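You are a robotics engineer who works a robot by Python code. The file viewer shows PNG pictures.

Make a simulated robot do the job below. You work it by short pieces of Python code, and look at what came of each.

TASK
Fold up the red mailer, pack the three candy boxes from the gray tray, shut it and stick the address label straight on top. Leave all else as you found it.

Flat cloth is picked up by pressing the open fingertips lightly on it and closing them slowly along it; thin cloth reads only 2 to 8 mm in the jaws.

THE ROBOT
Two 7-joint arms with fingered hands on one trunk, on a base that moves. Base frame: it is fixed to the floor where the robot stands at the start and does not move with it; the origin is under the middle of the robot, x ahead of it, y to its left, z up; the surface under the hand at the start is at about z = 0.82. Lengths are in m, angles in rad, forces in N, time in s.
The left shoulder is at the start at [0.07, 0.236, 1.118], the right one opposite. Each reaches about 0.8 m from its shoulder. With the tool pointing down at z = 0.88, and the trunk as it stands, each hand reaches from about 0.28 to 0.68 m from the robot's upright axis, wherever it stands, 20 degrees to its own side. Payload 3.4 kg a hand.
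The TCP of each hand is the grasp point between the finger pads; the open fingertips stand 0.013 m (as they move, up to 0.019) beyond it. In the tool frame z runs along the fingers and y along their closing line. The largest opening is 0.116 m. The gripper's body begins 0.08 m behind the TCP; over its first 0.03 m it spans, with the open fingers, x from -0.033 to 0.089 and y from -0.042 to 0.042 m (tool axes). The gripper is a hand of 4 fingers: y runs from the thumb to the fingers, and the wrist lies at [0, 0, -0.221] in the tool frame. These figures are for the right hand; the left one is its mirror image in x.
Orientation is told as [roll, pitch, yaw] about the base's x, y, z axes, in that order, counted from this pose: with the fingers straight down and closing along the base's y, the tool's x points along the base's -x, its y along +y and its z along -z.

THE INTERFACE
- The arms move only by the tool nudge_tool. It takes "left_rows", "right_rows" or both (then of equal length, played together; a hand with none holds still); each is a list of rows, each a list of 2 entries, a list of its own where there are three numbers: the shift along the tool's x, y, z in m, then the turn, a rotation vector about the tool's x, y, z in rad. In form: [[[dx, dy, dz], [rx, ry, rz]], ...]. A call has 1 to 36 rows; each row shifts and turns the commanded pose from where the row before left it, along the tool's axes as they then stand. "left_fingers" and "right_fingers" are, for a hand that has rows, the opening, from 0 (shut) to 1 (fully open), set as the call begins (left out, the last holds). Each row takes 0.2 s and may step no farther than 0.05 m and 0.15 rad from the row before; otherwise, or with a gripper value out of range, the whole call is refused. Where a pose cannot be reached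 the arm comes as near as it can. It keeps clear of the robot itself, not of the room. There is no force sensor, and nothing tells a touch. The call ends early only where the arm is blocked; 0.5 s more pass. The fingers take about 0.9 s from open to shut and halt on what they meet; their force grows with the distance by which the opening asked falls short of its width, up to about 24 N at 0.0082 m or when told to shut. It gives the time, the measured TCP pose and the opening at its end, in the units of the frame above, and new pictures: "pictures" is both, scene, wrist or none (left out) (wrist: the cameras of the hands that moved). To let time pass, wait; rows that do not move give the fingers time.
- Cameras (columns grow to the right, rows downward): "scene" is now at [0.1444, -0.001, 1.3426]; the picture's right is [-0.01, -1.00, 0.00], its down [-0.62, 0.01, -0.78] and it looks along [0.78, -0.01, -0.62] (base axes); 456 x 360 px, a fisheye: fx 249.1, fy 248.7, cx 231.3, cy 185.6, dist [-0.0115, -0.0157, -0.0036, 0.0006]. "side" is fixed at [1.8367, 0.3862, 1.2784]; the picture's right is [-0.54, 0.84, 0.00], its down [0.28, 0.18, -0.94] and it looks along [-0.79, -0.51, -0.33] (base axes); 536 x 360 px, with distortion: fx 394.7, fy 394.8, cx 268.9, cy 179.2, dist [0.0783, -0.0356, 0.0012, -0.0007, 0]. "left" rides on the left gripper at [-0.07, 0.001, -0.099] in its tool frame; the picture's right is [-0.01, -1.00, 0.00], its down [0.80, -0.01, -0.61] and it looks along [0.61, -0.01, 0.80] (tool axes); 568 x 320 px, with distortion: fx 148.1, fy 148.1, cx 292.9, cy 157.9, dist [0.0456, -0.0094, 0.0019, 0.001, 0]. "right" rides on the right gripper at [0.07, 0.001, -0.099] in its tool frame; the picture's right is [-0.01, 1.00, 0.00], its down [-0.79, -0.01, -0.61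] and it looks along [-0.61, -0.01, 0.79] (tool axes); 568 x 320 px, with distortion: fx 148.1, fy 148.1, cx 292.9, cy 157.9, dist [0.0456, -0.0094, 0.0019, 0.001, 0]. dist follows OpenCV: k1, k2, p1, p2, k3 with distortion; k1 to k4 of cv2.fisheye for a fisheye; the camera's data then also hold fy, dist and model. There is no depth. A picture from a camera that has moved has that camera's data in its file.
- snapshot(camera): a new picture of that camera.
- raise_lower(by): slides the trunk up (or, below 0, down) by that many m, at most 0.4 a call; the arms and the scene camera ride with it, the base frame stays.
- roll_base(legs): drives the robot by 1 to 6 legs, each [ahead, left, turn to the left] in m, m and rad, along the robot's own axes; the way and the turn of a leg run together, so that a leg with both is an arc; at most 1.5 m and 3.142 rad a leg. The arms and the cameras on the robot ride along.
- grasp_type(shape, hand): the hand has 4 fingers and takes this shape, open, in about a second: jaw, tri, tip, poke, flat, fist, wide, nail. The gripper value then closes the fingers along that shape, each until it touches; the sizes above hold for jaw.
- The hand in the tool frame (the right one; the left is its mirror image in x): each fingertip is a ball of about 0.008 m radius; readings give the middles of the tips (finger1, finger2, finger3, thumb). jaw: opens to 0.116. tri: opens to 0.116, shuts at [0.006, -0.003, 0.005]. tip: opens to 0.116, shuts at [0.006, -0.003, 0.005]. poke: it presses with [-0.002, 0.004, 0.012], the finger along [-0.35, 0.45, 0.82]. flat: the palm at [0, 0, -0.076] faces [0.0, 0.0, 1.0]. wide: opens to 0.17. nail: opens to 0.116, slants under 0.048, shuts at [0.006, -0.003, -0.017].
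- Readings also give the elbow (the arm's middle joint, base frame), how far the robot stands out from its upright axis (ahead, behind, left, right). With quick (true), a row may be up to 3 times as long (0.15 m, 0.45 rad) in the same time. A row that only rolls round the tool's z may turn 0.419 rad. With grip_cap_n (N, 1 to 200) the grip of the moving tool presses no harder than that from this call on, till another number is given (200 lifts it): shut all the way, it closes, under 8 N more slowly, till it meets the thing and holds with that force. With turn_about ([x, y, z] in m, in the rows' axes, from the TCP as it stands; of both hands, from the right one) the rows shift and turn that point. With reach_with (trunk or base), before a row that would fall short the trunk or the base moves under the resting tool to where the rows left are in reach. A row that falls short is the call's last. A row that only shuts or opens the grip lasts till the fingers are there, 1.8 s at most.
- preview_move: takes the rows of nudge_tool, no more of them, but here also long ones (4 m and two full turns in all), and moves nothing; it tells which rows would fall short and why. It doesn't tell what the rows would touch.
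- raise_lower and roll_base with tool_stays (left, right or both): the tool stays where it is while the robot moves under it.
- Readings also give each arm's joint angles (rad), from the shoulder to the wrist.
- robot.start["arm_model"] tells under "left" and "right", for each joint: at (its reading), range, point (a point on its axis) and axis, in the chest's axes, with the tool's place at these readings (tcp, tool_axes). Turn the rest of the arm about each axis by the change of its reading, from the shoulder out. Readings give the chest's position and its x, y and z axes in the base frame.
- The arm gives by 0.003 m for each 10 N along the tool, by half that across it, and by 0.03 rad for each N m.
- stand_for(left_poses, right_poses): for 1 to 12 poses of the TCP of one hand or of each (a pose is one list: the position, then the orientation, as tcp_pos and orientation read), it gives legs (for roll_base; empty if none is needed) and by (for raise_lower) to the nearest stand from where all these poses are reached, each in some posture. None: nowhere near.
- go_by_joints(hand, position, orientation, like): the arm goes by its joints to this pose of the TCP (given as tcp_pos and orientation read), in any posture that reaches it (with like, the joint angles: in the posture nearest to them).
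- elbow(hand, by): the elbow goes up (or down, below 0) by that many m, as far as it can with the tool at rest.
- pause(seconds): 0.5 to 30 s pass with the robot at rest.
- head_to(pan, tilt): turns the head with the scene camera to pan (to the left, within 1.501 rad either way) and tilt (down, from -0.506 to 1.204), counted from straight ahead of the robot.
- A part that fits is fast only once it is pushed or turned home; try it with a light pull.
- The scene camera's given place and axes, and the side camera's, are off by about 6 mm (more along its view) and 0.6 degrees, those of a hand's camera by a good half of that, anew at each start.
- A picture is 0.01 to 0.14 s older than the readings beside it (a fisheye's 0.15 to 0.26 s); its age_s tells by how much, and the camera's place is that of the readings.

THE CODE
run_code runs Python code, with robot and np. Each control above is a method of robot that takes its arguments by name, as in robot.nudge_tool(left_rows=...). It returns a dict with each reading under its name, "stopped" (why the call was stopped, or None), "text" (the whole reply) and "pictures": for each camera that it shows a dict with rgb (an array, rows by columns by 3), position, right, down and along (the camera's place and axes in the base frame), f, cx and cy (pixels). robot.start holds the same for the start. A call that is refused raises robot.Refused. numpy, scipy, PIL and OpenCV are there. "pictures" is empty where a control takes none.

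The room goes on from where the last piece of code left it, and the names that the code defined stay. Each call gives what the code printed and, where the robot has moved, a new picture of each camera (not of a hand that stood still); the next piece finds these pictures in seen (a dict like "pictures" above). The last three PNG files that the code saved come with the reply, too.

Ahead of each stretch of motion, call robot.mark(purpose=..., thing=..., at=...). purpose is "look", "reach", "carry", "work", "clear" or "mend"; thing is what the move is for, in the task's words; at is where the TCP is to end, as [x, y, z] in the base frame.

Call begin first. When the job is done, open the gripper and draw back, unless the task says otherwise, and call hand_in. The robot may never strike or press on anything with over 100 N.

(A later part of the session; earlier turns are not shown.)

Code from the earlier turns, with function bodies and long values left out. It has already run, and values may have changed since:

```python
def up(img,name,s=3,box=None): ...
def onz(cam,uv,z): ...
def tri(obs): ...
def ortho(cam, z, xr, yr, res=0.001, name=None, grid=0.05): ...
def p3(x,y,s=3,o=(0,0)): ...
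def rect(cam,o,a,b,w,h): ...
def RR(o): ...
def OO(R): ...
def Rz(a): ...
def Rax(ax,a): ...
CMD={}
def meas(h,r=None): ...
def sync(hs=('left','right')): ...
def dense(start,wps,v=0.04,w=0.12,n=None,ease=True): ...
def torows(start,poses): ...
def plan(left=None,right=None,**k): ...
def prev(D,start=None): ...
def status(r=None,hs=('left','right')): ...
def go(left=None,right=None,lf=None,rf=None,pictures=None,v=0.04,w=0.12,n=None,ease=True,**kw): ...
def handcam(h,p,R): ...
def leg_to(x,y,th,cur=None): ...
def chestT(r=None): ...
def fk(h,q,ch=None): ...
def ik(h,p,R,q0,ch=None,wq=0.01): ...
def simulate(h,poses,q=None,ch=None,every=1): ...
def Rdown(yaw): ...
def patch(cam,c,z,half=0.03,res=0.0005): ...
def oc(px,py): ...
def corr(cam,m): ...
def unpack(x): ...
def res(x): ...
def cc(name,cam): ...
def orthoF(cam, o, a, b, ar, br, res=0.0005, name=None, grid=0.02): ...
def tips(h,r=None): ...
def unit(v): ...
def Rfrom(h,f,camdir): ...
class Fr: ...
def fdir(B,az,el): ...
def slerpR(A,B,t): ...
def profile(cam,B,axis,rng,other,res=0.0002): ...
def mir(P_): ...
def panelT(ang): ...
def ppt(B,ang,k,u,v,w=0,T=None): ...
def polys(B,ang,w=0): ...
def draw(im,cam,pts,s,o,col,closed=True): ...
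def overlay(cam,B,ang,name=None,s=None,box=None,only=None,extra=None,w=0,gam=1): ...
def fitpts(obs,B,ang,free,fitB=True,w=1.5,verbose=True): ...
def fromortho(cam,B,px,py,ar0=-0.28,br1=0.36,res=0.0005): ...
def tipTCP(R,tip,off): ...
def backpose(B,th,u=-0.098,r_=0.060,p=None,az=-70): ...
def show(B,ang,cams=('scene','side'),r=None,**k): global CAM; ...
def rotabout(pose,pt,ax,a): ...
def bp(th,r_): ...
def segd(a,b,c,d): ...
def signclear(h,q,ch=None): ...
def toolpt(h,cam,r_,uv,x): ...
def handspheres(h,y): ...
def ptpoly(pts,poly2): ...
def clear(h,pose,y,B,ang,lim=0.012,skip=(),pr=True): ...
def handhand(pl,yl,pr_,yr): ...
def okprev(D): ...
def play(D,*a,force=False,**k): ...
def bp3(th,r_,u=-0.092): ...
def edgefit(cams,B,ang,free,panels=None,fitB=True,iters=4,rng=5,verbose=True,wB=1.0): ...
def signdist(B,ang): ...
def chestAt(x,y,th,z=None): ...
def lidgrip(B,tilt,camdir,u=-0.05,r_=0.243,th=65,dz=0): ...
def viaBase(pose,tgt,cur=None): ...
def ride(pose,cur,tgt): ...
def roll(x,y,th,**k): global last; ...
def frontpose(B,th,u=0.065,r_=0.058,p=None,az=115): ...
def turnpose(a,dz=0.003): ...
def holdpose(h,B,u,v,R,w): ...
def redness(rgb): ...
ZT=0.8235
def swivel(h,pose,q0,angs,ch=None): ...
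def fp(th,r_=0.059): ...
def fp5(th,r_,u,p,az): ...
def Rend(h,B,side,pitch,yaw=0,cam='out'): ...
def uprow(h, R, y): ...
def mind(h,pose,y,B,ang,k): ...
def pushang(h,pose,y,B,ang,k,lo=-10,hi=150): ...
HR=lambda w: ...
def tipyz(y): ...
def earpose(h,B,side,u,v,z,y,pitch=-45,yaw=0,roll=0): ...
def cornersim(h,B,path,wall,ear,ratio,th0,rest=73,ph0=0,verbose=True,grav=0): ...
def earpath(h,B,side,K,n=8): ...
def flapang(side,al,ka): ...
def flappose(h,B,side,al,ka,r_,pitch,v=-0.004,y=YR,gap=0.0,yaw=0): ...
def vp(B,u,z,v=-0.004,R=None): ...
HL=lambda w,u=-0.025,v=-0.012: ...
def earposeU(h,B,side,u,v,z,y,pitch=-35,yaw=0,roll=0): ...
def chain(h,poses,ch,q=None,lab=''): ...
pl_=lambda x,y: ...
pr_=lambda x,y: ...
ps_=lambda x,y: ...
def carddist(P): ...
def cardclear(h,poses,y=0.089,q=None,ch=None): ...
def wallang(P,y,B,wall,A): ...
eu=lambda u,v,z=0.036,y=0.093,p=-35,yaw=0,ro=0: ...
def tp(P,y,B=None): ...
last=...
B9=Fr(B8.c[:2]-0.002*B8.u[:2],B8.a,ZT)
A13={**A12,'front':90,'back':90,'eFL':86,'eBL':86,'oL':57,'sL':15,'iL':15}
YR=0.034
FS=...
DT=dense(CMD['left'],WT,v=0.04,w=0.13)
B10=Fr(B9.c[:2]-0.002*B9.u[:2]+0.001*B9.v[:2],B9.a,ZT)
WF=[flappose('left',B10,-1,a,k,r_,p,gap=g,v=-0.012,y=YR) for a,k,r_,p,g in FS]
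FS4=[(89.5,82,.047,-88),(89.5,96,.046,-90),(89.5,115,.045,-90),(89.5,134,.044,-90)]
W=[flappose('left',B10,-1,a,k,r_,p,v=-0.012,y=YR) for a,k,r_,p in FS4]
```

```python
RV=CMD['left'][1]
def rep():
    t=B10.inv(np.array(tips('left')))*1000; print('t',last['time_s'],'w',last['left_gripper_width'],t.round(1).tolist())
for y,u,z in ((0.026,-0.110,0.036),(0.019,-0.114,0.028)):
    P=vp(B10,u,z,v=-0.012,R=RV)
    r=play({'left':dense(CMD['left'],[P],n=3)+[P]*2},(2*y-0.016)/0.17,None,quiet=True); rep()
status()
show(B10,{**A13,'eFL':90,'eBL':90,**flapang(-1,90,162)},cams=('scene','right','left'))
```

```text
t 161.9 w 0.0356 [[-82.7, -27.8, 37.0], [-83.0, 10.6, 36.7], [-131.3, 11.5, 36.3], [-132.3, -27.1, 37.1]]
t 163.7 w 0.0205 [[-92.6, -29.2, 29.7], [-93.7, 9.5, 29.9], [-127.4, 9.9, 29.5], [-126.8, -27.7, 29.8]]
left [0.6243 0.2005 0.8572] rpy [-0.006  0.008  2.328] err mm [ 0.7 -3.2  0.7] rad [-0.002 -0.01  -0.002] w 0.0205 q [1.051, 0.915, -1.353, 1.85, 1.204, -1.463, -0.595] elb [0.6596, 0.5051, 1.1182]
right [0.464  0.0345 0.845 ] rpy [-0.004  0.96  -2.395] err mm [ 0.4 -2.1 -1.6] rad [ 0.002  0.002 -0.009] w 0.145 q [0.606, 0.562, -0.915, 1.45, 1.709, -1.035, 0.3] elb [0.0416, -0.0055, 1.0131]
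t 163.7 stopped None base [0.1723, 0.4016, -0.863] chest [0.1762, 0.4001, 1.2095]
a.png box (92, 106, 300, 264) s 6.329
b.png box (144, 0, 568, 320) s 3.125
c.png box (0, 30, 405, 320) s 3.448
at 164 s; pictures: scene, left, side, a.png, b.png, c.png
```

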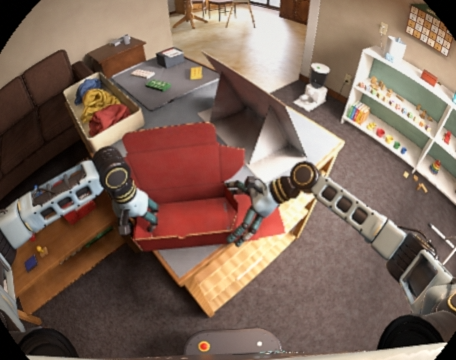

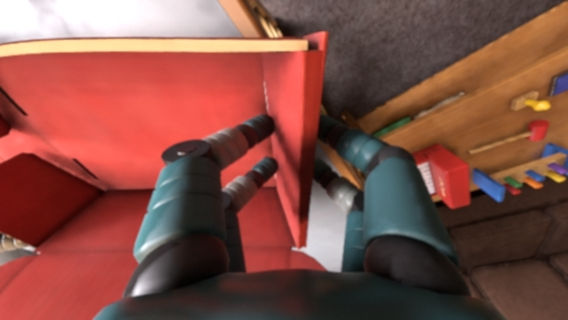

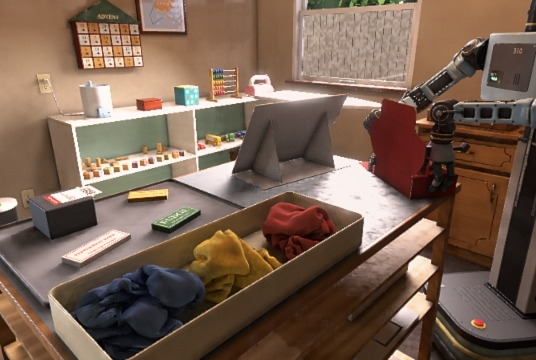

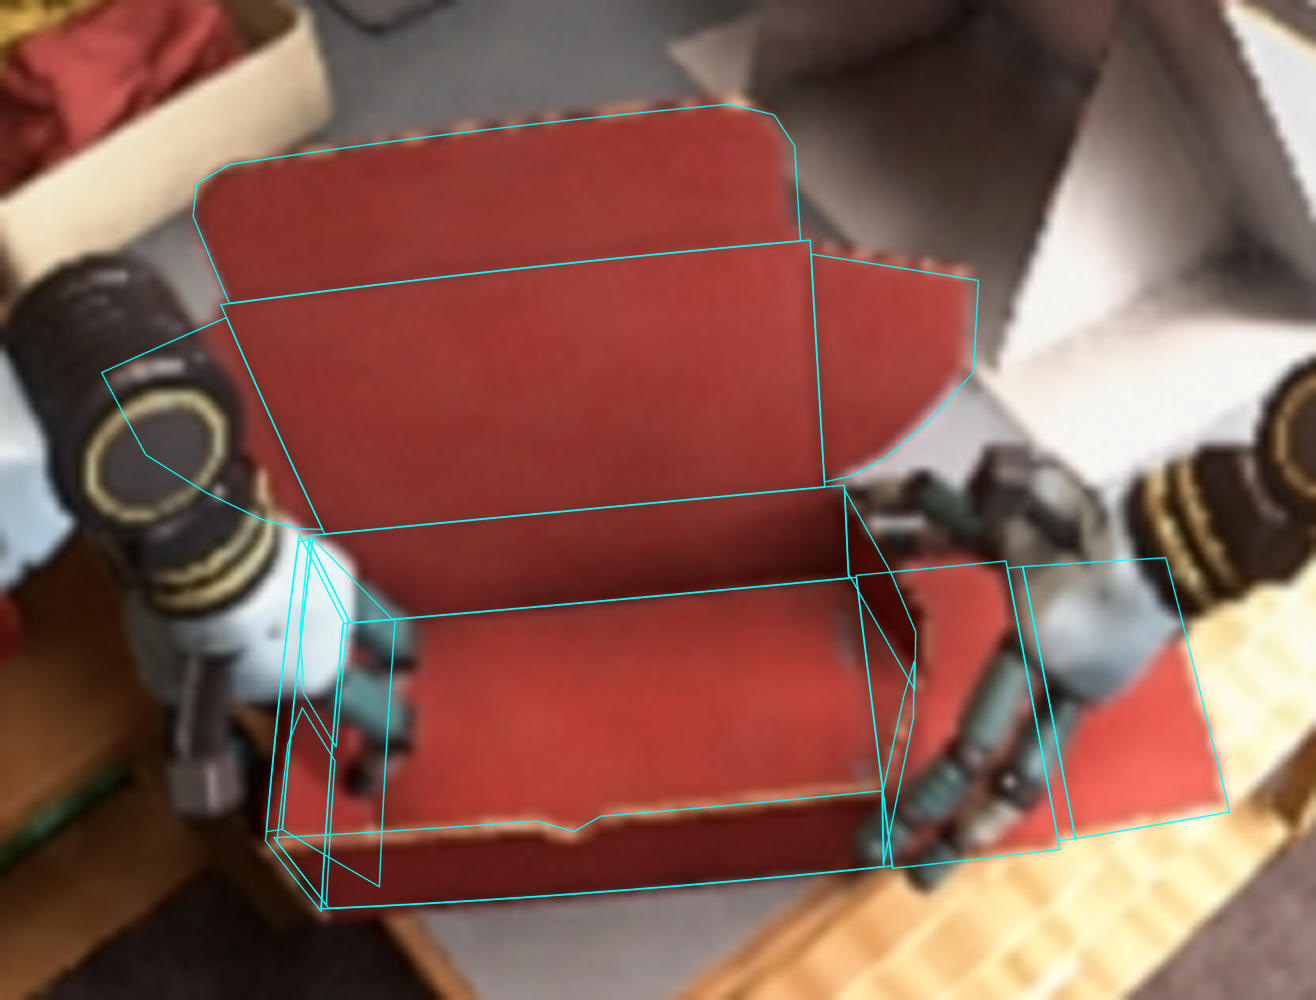

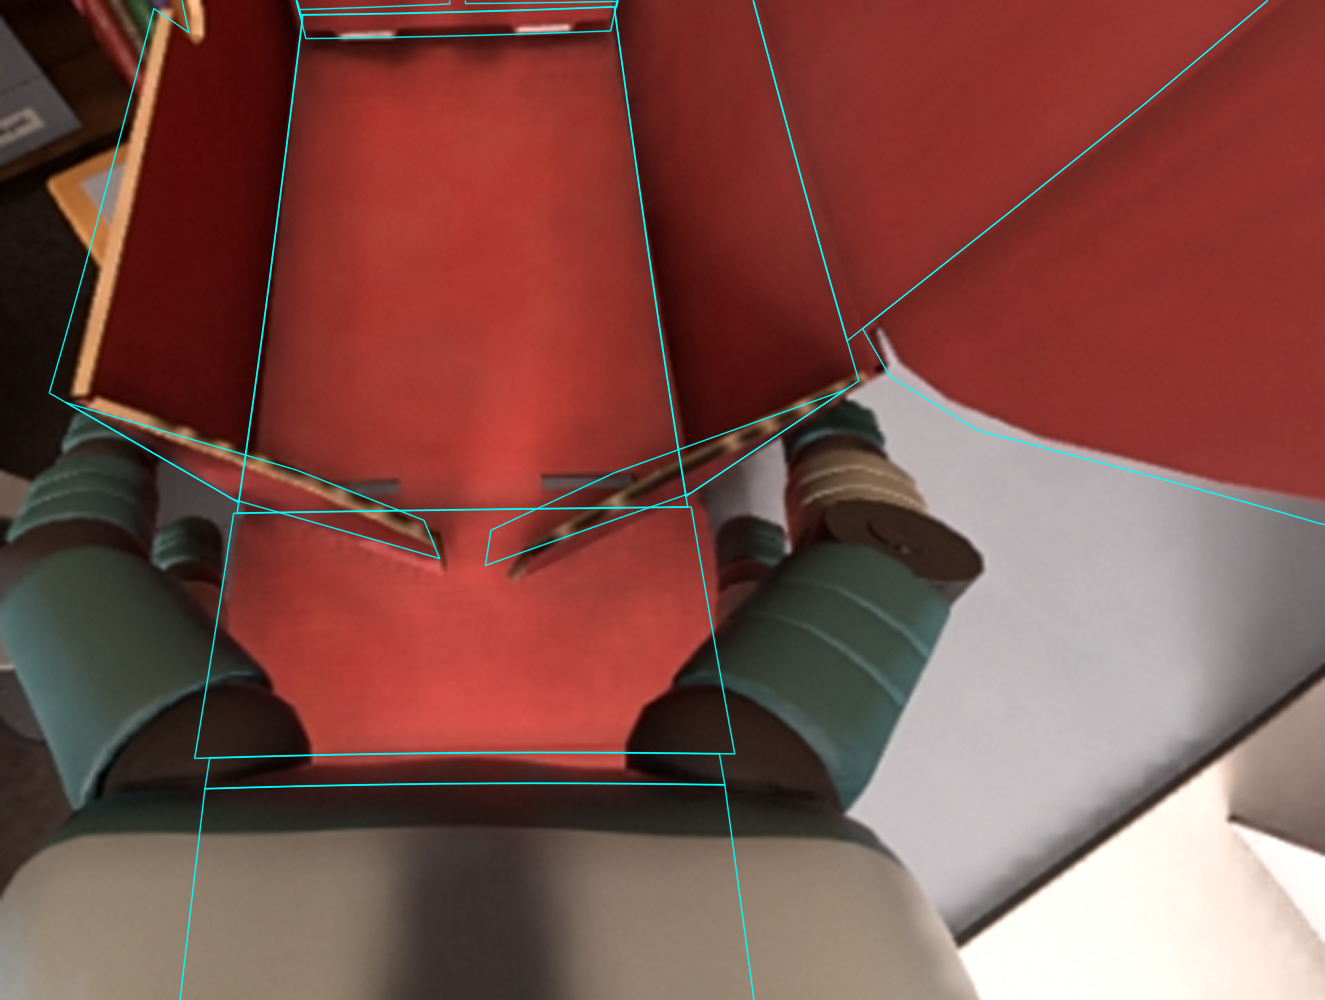

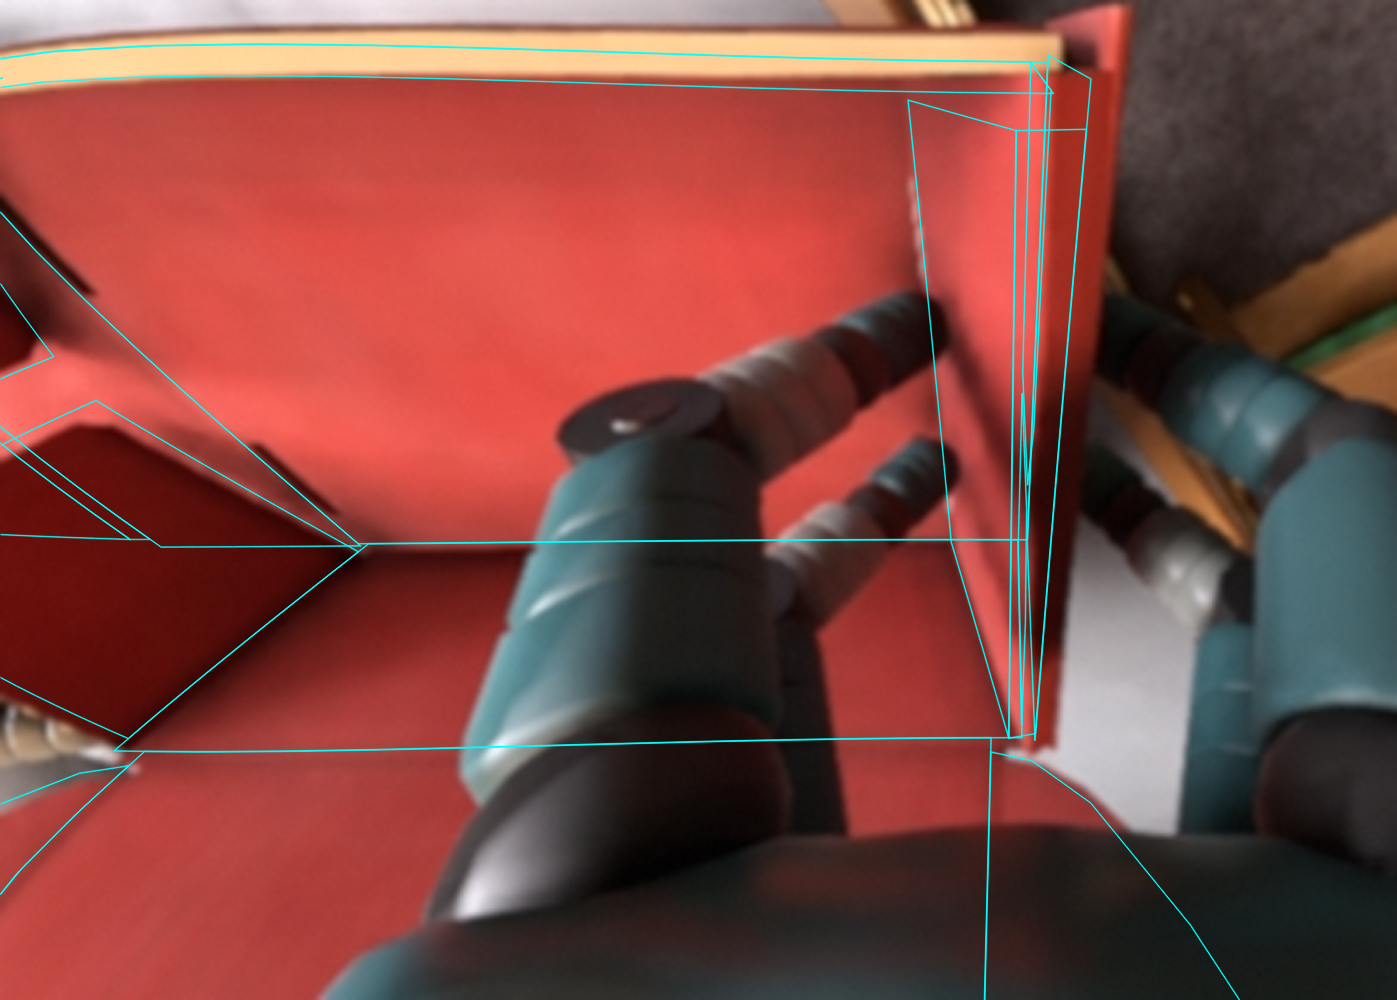

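```python
P=vp(B10,-0.1168,0.024,v=-0.012,R=RV)
r=play({'left':dense(CMD['left'],[P],n=3)+[P]*4},0.0,None,quiet=True); rep()
print([l for l in last['text'].split('\n') if not l.startswith(('left','right','chest','head','robot','trunk','stands','time'))])
status()
show(B10,{**A13,'eFL':90,'eBL':90,**flapang(-1,90,180)},cams=('scene','right','left'))
```

```text
t 165.7 w 0.0175 [[-106.1, -27.6, 28.1], [-106.8, 10.8, 28.0], [-126.0, 10.9, 27.5], [-125.7, -27.3, 27.6]]
[]
left [0.6275 0.2026 0.8528] rpy [-0.006  0.008  2.328] err mm [ 1.9 -3.   0.3] rad [-0.002 -0.01  -0.002] w 0.0175 q [1.044, 0.916, -1.356, 1.841, 1.199, -1.454, -0.604] elb [0.6602, 0.5014, 1.1165]
right [0.4642 0.0348 0.8452] rpy [-0.005  0.959 -2.394] err mm [ 0.6 -1.8 -1.4] rad [ 0.001  0.003 -0.008] w 0.145 q [0.604, 0.562, -0.915, 1.45, 1.709, -1.035, 0.3] elb [0.0416, -0.0055, 1.0131]
t 165.7 stopped None base [0.1723, 0.4016, -0.863] chest [0.1751, 0.4011, 1.2098]
a.png box (92, 106, 300, 264) s 6.329
b.png box (144, 0, 568, 320) s 3.125
c.png box (0, 27, 406, 320) s 3.413
at 166 s; pictures: scene, left, side, a.png, b.png, c.png
```

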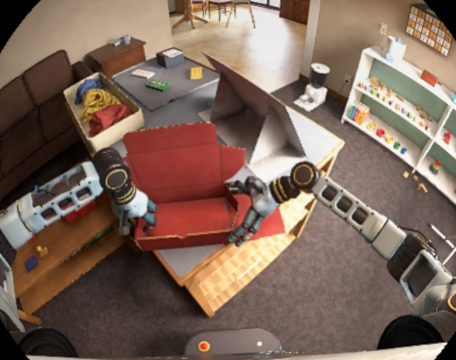

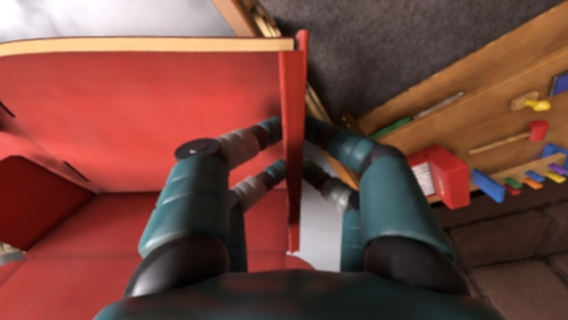

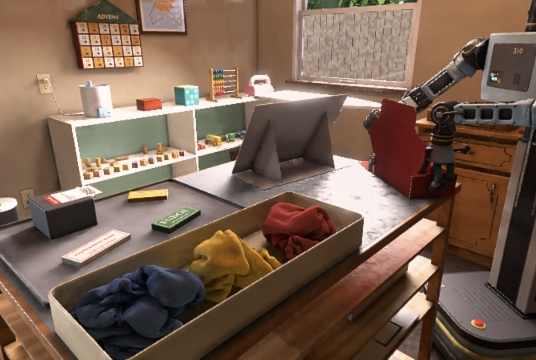

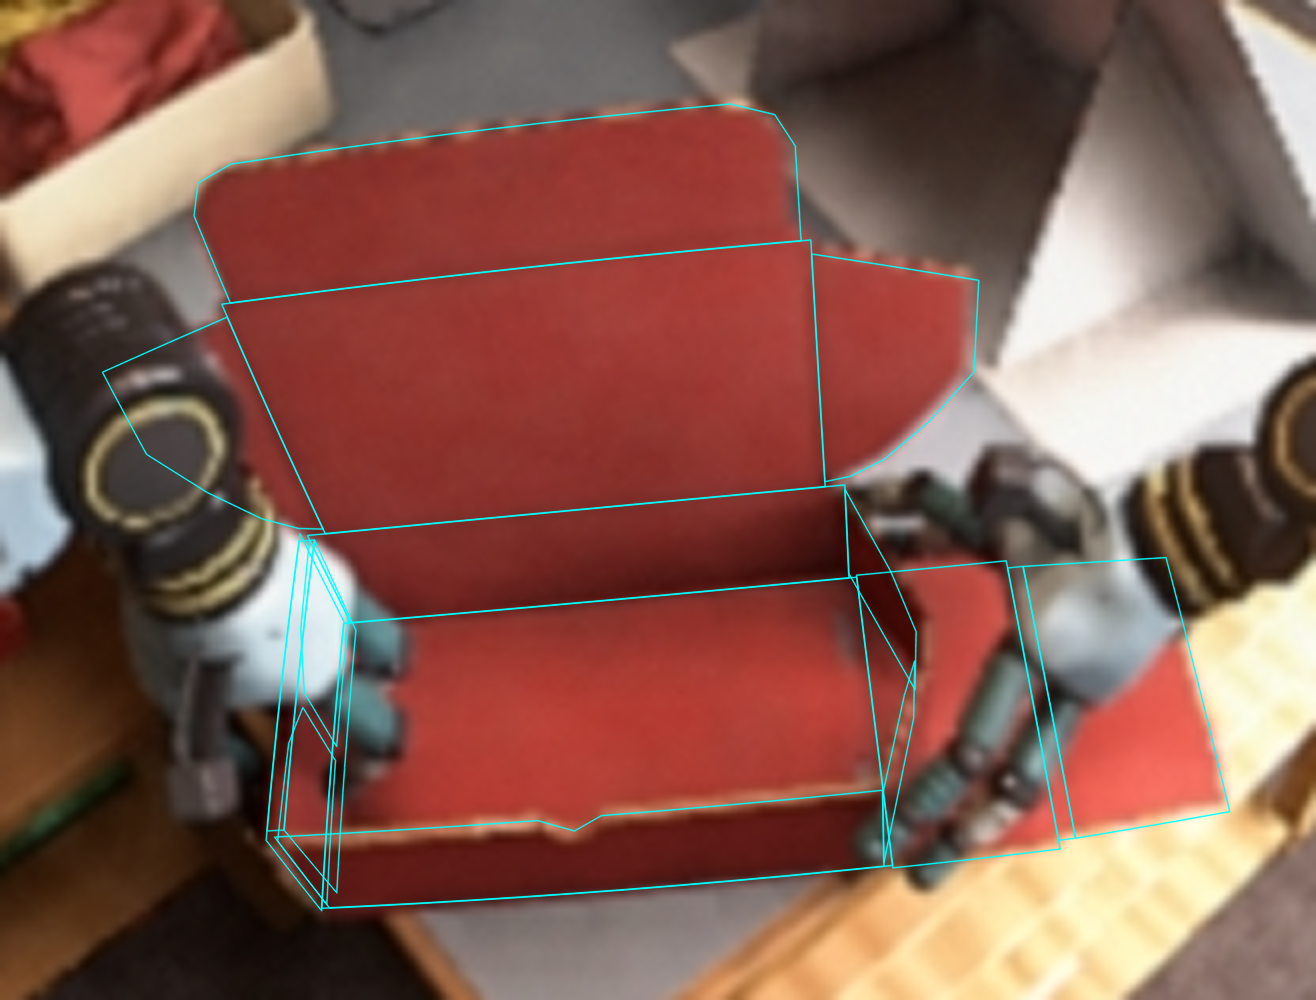

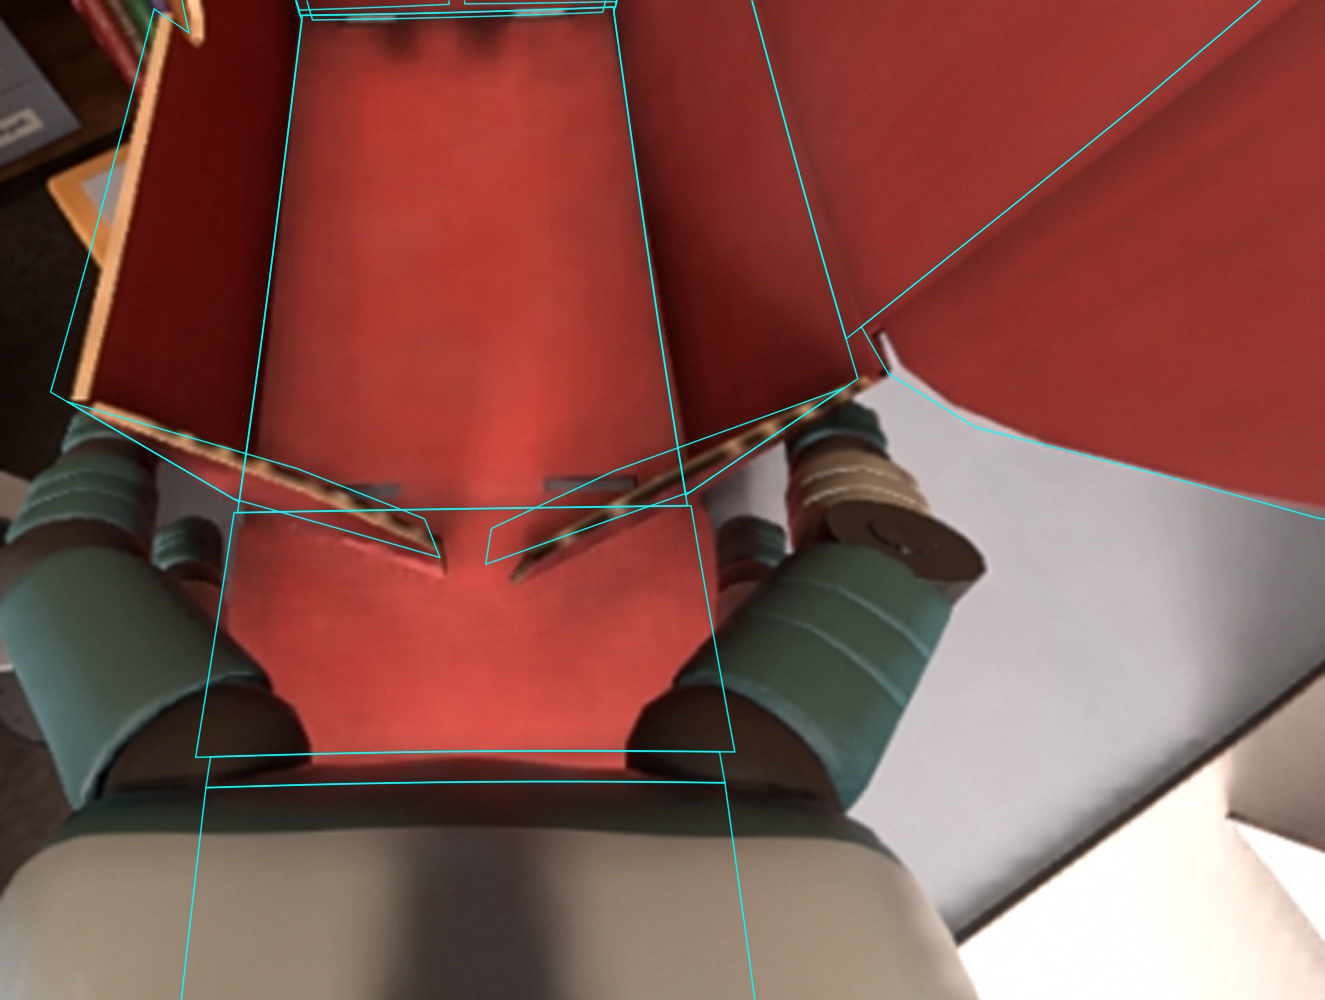

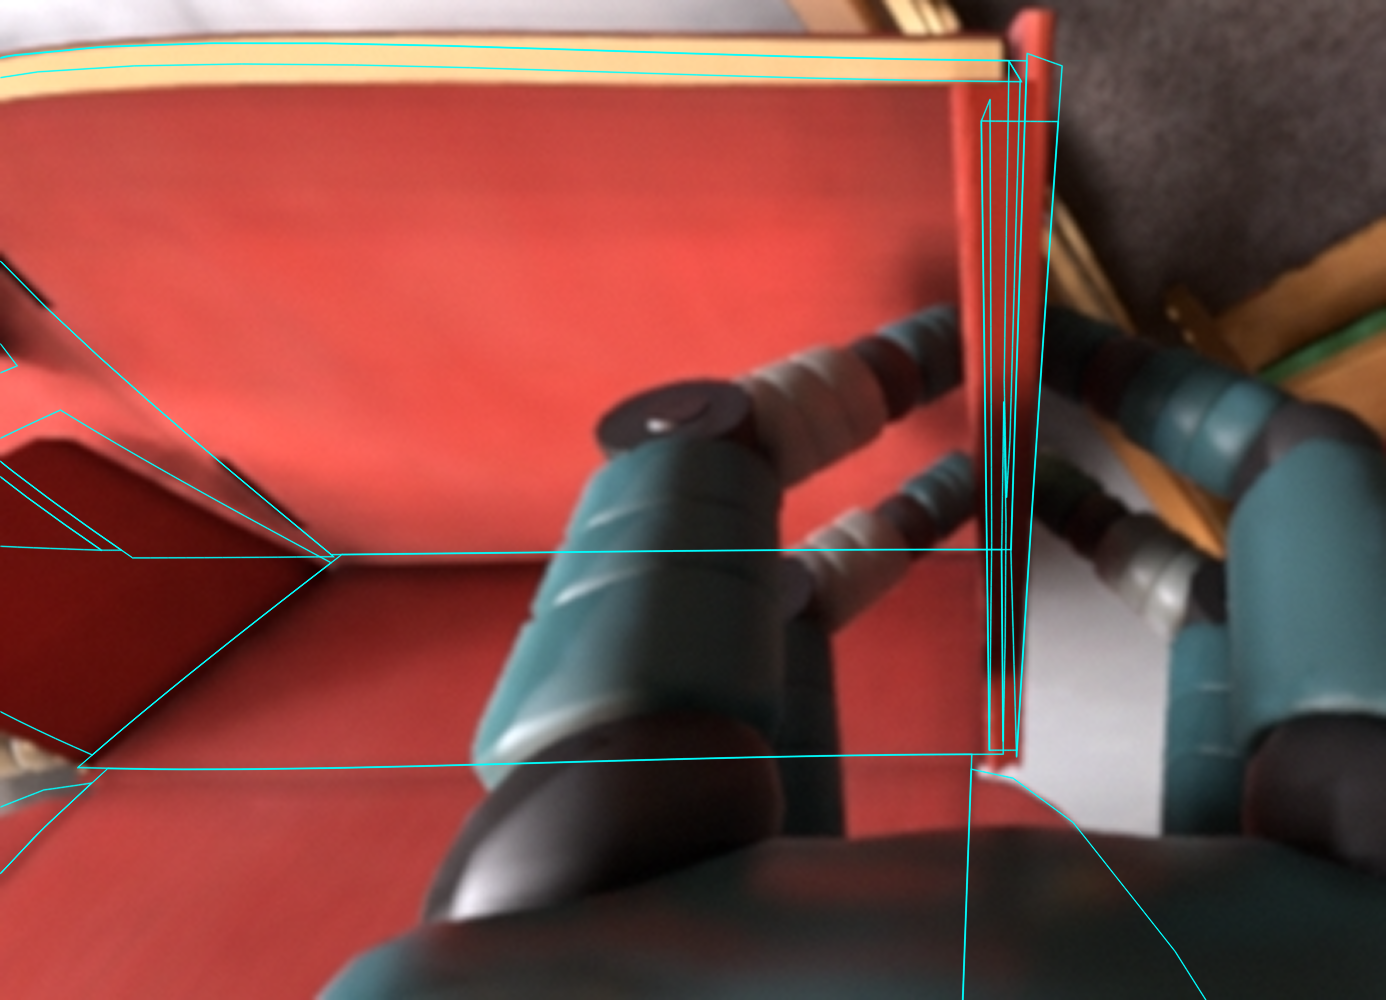

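```python
print(last['text']); print([k for k in last.keys()])
up(CAM['right']['rgb'],'a.png',12,(232,0,352,40))
up(robot.snapshot(camera='side')['pictures']['side']['rgb'],'b.png',12,(390,140,470,210))
```

```text
time_s: 165.7
left_tcp_pos: [0.6275, 0.2026, 0.8528]
left_orientation: [-0.006, 0.008, 2.328]
left_gripper_width: 0.0175
left_shape: wide
left_fingertips: [[-0.019, 0.01, 0.001], [0.0194, 0.0093, 0.0014], [0.0194, -0.0099, 0.002], [-0.0188, -0.0096, 0.0016]]
left_joint angles: [1.044, 0.916, -1.356, 1.841, 1.199, -1.454, -0.604]
left_elbow: [0.6602, 0.5014, 1.1165]
right_tcp_pos: [0.4642, 0.0348, 0.8452]
right_orientation: [-0.005, 0.959, -2.394]
right_gripper_width: 0.145
right_shape: wide
right_fingertips: [[0.0185, 0.0826, -0.0058], [-0.0185, 0.0799, -0.0038], [-0.019, -0.0793, -0.003], [0.0183, -0.0812, -0.0048]]
right_joint angles: [0.604, 0.562, -0.915, 1.45, 1.709, -1.035, 0.3]
right_elbow: [0.0416, -0.0055, 1.0131]
left joints allow a turn about the tool's z of: [2.443, -4.014]
trunk travel left (down, up): [-0.714, 0.226]
robot x, y, heading: [0.1723, 0.4016, -0.863]
stands out: [0.561, 0.263, 0.506, 0.44]
chest position: [0.1751, 0.4011, 1.2098]
chest axes: [[0.6467, -0.7628, -0.0021], [0.7628, 0.6467, -0.0002], [0.0015, -0.0015, 1.0]]
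head pan, tilt: [-0.051, 0.918]
['stopped', 'text', 'time_s', 'left_tcp_pos', 'left_orientation', 'left_gripper_width', 'left_shape', 'left_fingertips', 'left_joint angles', 'left_elbow', 'right_tcp_pos', 'right_orientation', 'right_gripper_width', 'right_shape', 'right_fingertips', 'right_joint angles', 'right_elbow', "left joints allow a turn about the tool's z of", 'trunk travel left (down, up)', 'robot x, y, heading', 'stands out', 'chest position', 'chest axes', 'head pan, tilt', 'pictures']
at 166 s; pictures: a.png, b.png
```

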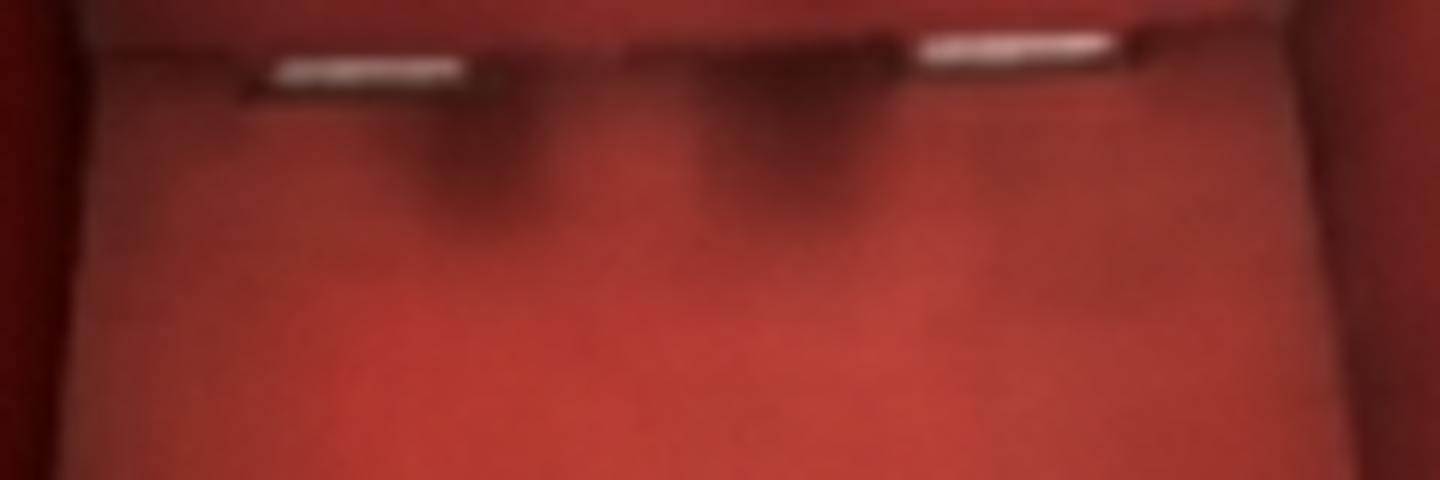

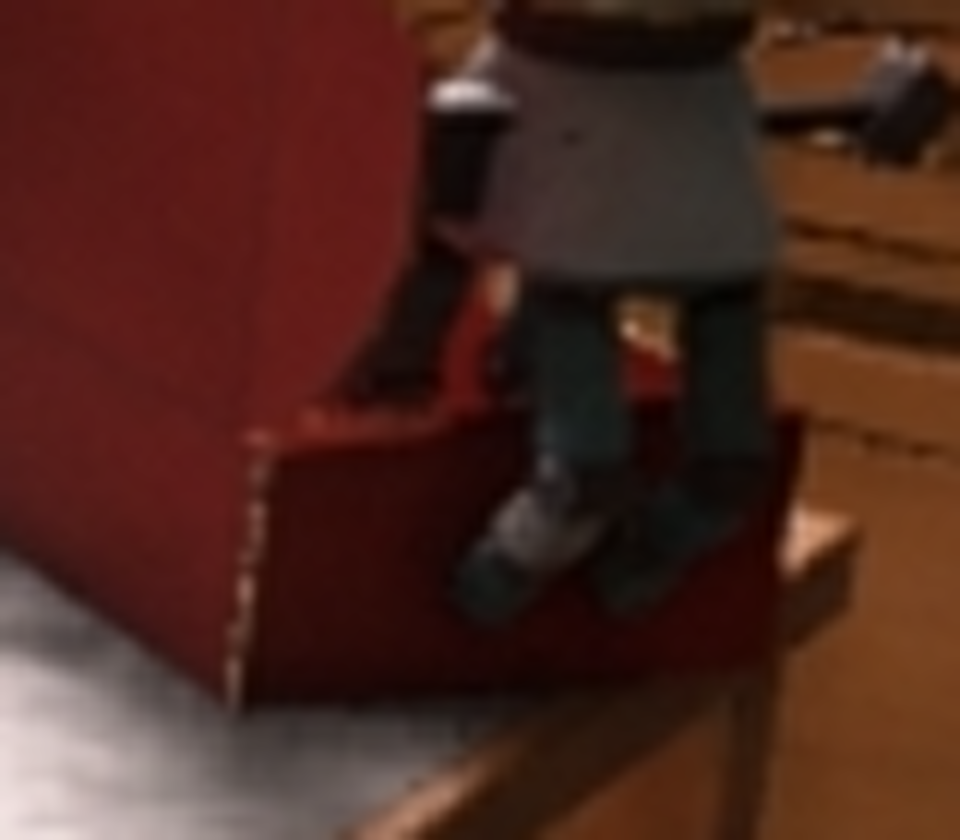

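```python
P=vp(B10,-0.1168,0.016,v=-0.012,R=RV)
r=play({'left':dense(CMD['left'],[P],n=3)},None,None,quiet=True,pictures='wrist'); rep()
print([l for l in last['text'].split('\n') if not l.startswith(('left','right','chest','head','robot','trunk','stands','time'))])
status()
up(robot.snapshot(camera='right')['pictures']['right']['rgb'],'a.png',12,(232,0,352,40))
up(r['pictures']['left']['rgb'],'b.png',5,(200,15,400,270))
```

```text
t 166.7 w 0.018 [[-105.4, -29.5, 26.7], [-106.7, 8.7, 28.4], [-124.8, 7.3, 27.1], [-125.0, -29.3, 26.3]]
[]
left [0.6256 0.2035 0.8515] rpy [-0.006  0.011  2.328] err mm [-0.  -2.1  7. ] rad [-0.004 -0.012 -0.002] w 0.018 q [1.04, 0.913, -1.354, 1.834, 1.196, -1.449, -0.607] elb [0.6592, 0.5043, 1.1156]
right [0.4642 0.0354 0.8453] rpy [-2.000e-03  9.620e-01 -2.395e+00] err mm [ 0.6 -1.2 -1.3] rad [ 0.002 -0.001 -0.011] w 0.1454 q [0.606, 0.559, -0.916, 1.443, 1.709, -1.035, 0.298] elb [0.0438, -0.0014, 1.0141]
t 166.7 stopped None base [0.1724, 0.4016, -0.863] chest [0.1736, 0.4, 1.2102]
at 167 s; pictures: scene, side, a.png, b.png
```

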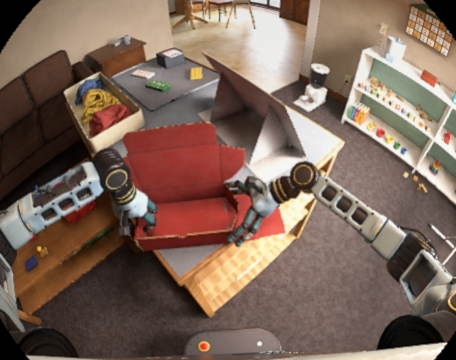

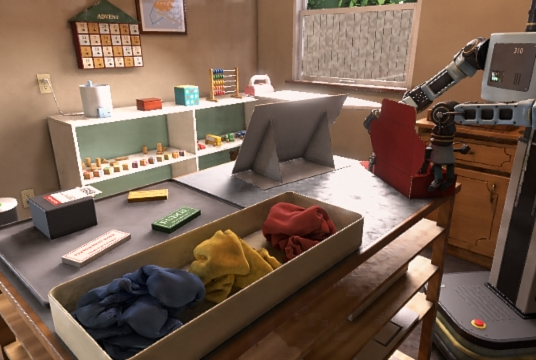

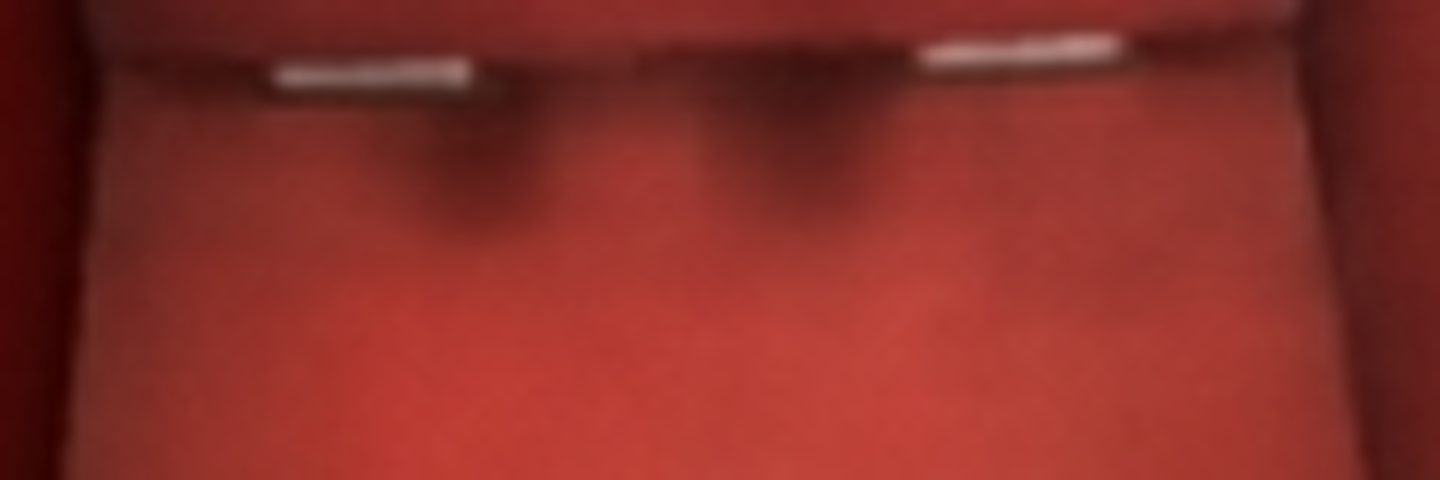

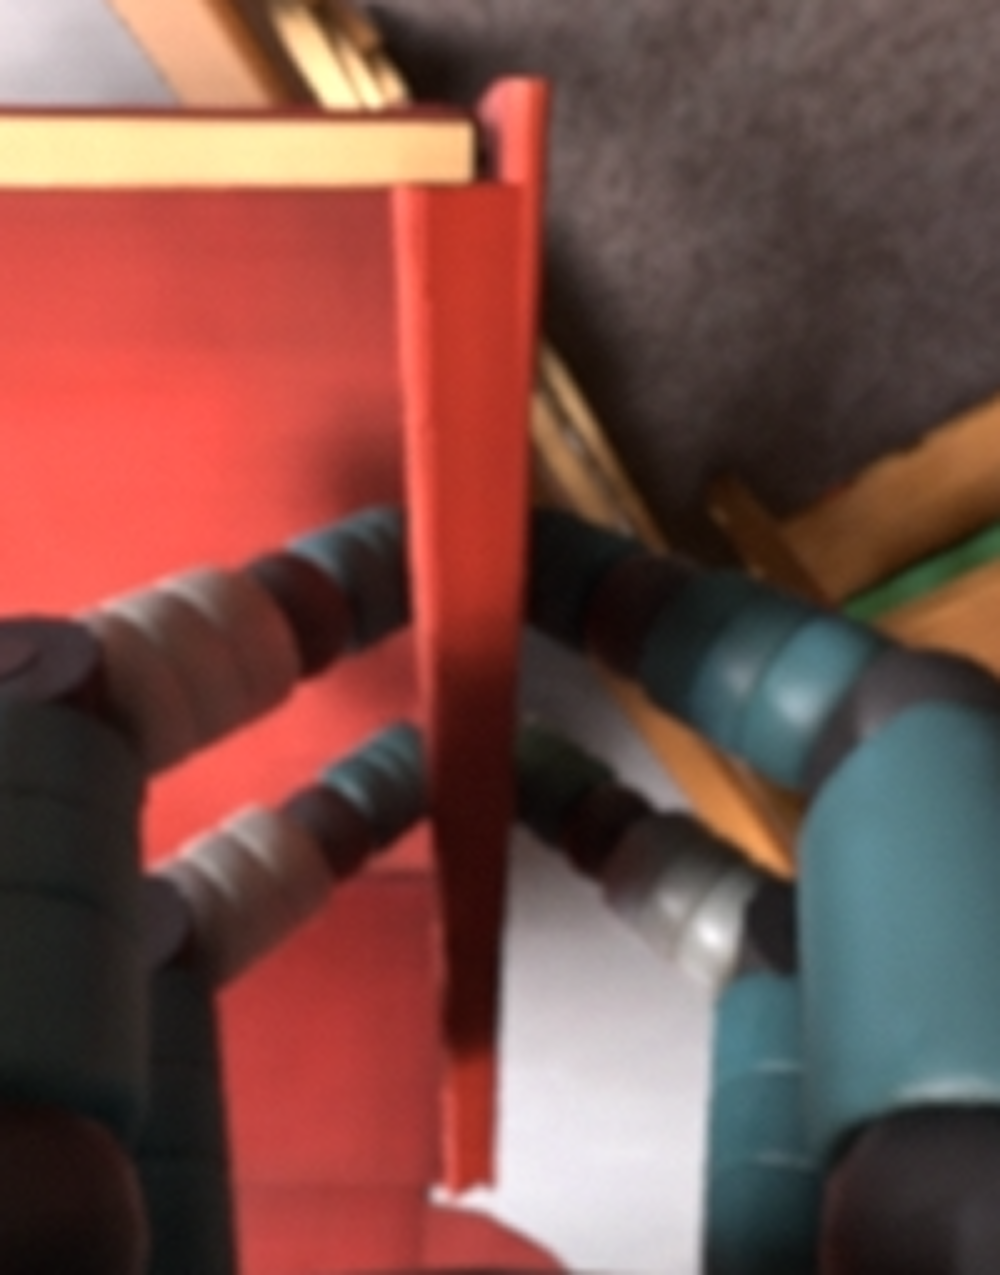

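```python
P=vp(B10,-0.1168,0.010,v=-0.012,R=RV)
r=play({'left':[CMD['left']]*2+dense(CMD['left'],[P],n=3)},0.0,None,quiet=True,pictures='wrist',grip_cap_n=9); rep()
print([l for l in last['text'].split('\n') if not l.startswith(('left','right','chest','head','robot','trunk','stands','time'))])
status()
up(robot.snapshot(camera='right')['pictures']['right']['rgb'],'a.png',12,(232,0,352,40))
up(r['pictures']['left']['rgb'],'b.png',4,(200,15,400,270))
```

```text
t 168.2 w 0.018 [[-104.6, -28.2, 16.5], [-104.2, 9.8, 17.5], [-126.0, 10.4, 16.2], [-125.5, -28.3, 15.2]]
[]
left [0.6264 0.2024 0.8413] rpy [-0.006  0.009  2.328] err mm [ 0.8 -3.2  2.8] rad [-0.002 -0.011 -0.002] w 0.018 q [1.025, 0.908, -1.363, 1.82, 1.182, -1.429, -0.609] elb [0.6578, 0.5015, 1.1114]
right [0.4645 0.035  0.8453] rpy [-0.005  0.96  -2.394] err mm [ 0.9 -1.6 -1.3] rad [ 0.002  0.002 -0.008] w 0.1452 q [0.606, 0.56, -0.916, 1.449, 1.707, -1.035, 0.3] elb [0.0418, -0.0006, 1.0151]
t 168.2 stopped None base [0.1723, 0.4016, -0.863] chest [0.1748, 0.4006, 1.2097]
at 168 s; pictures: scene, left, side, a.png, b.png
```

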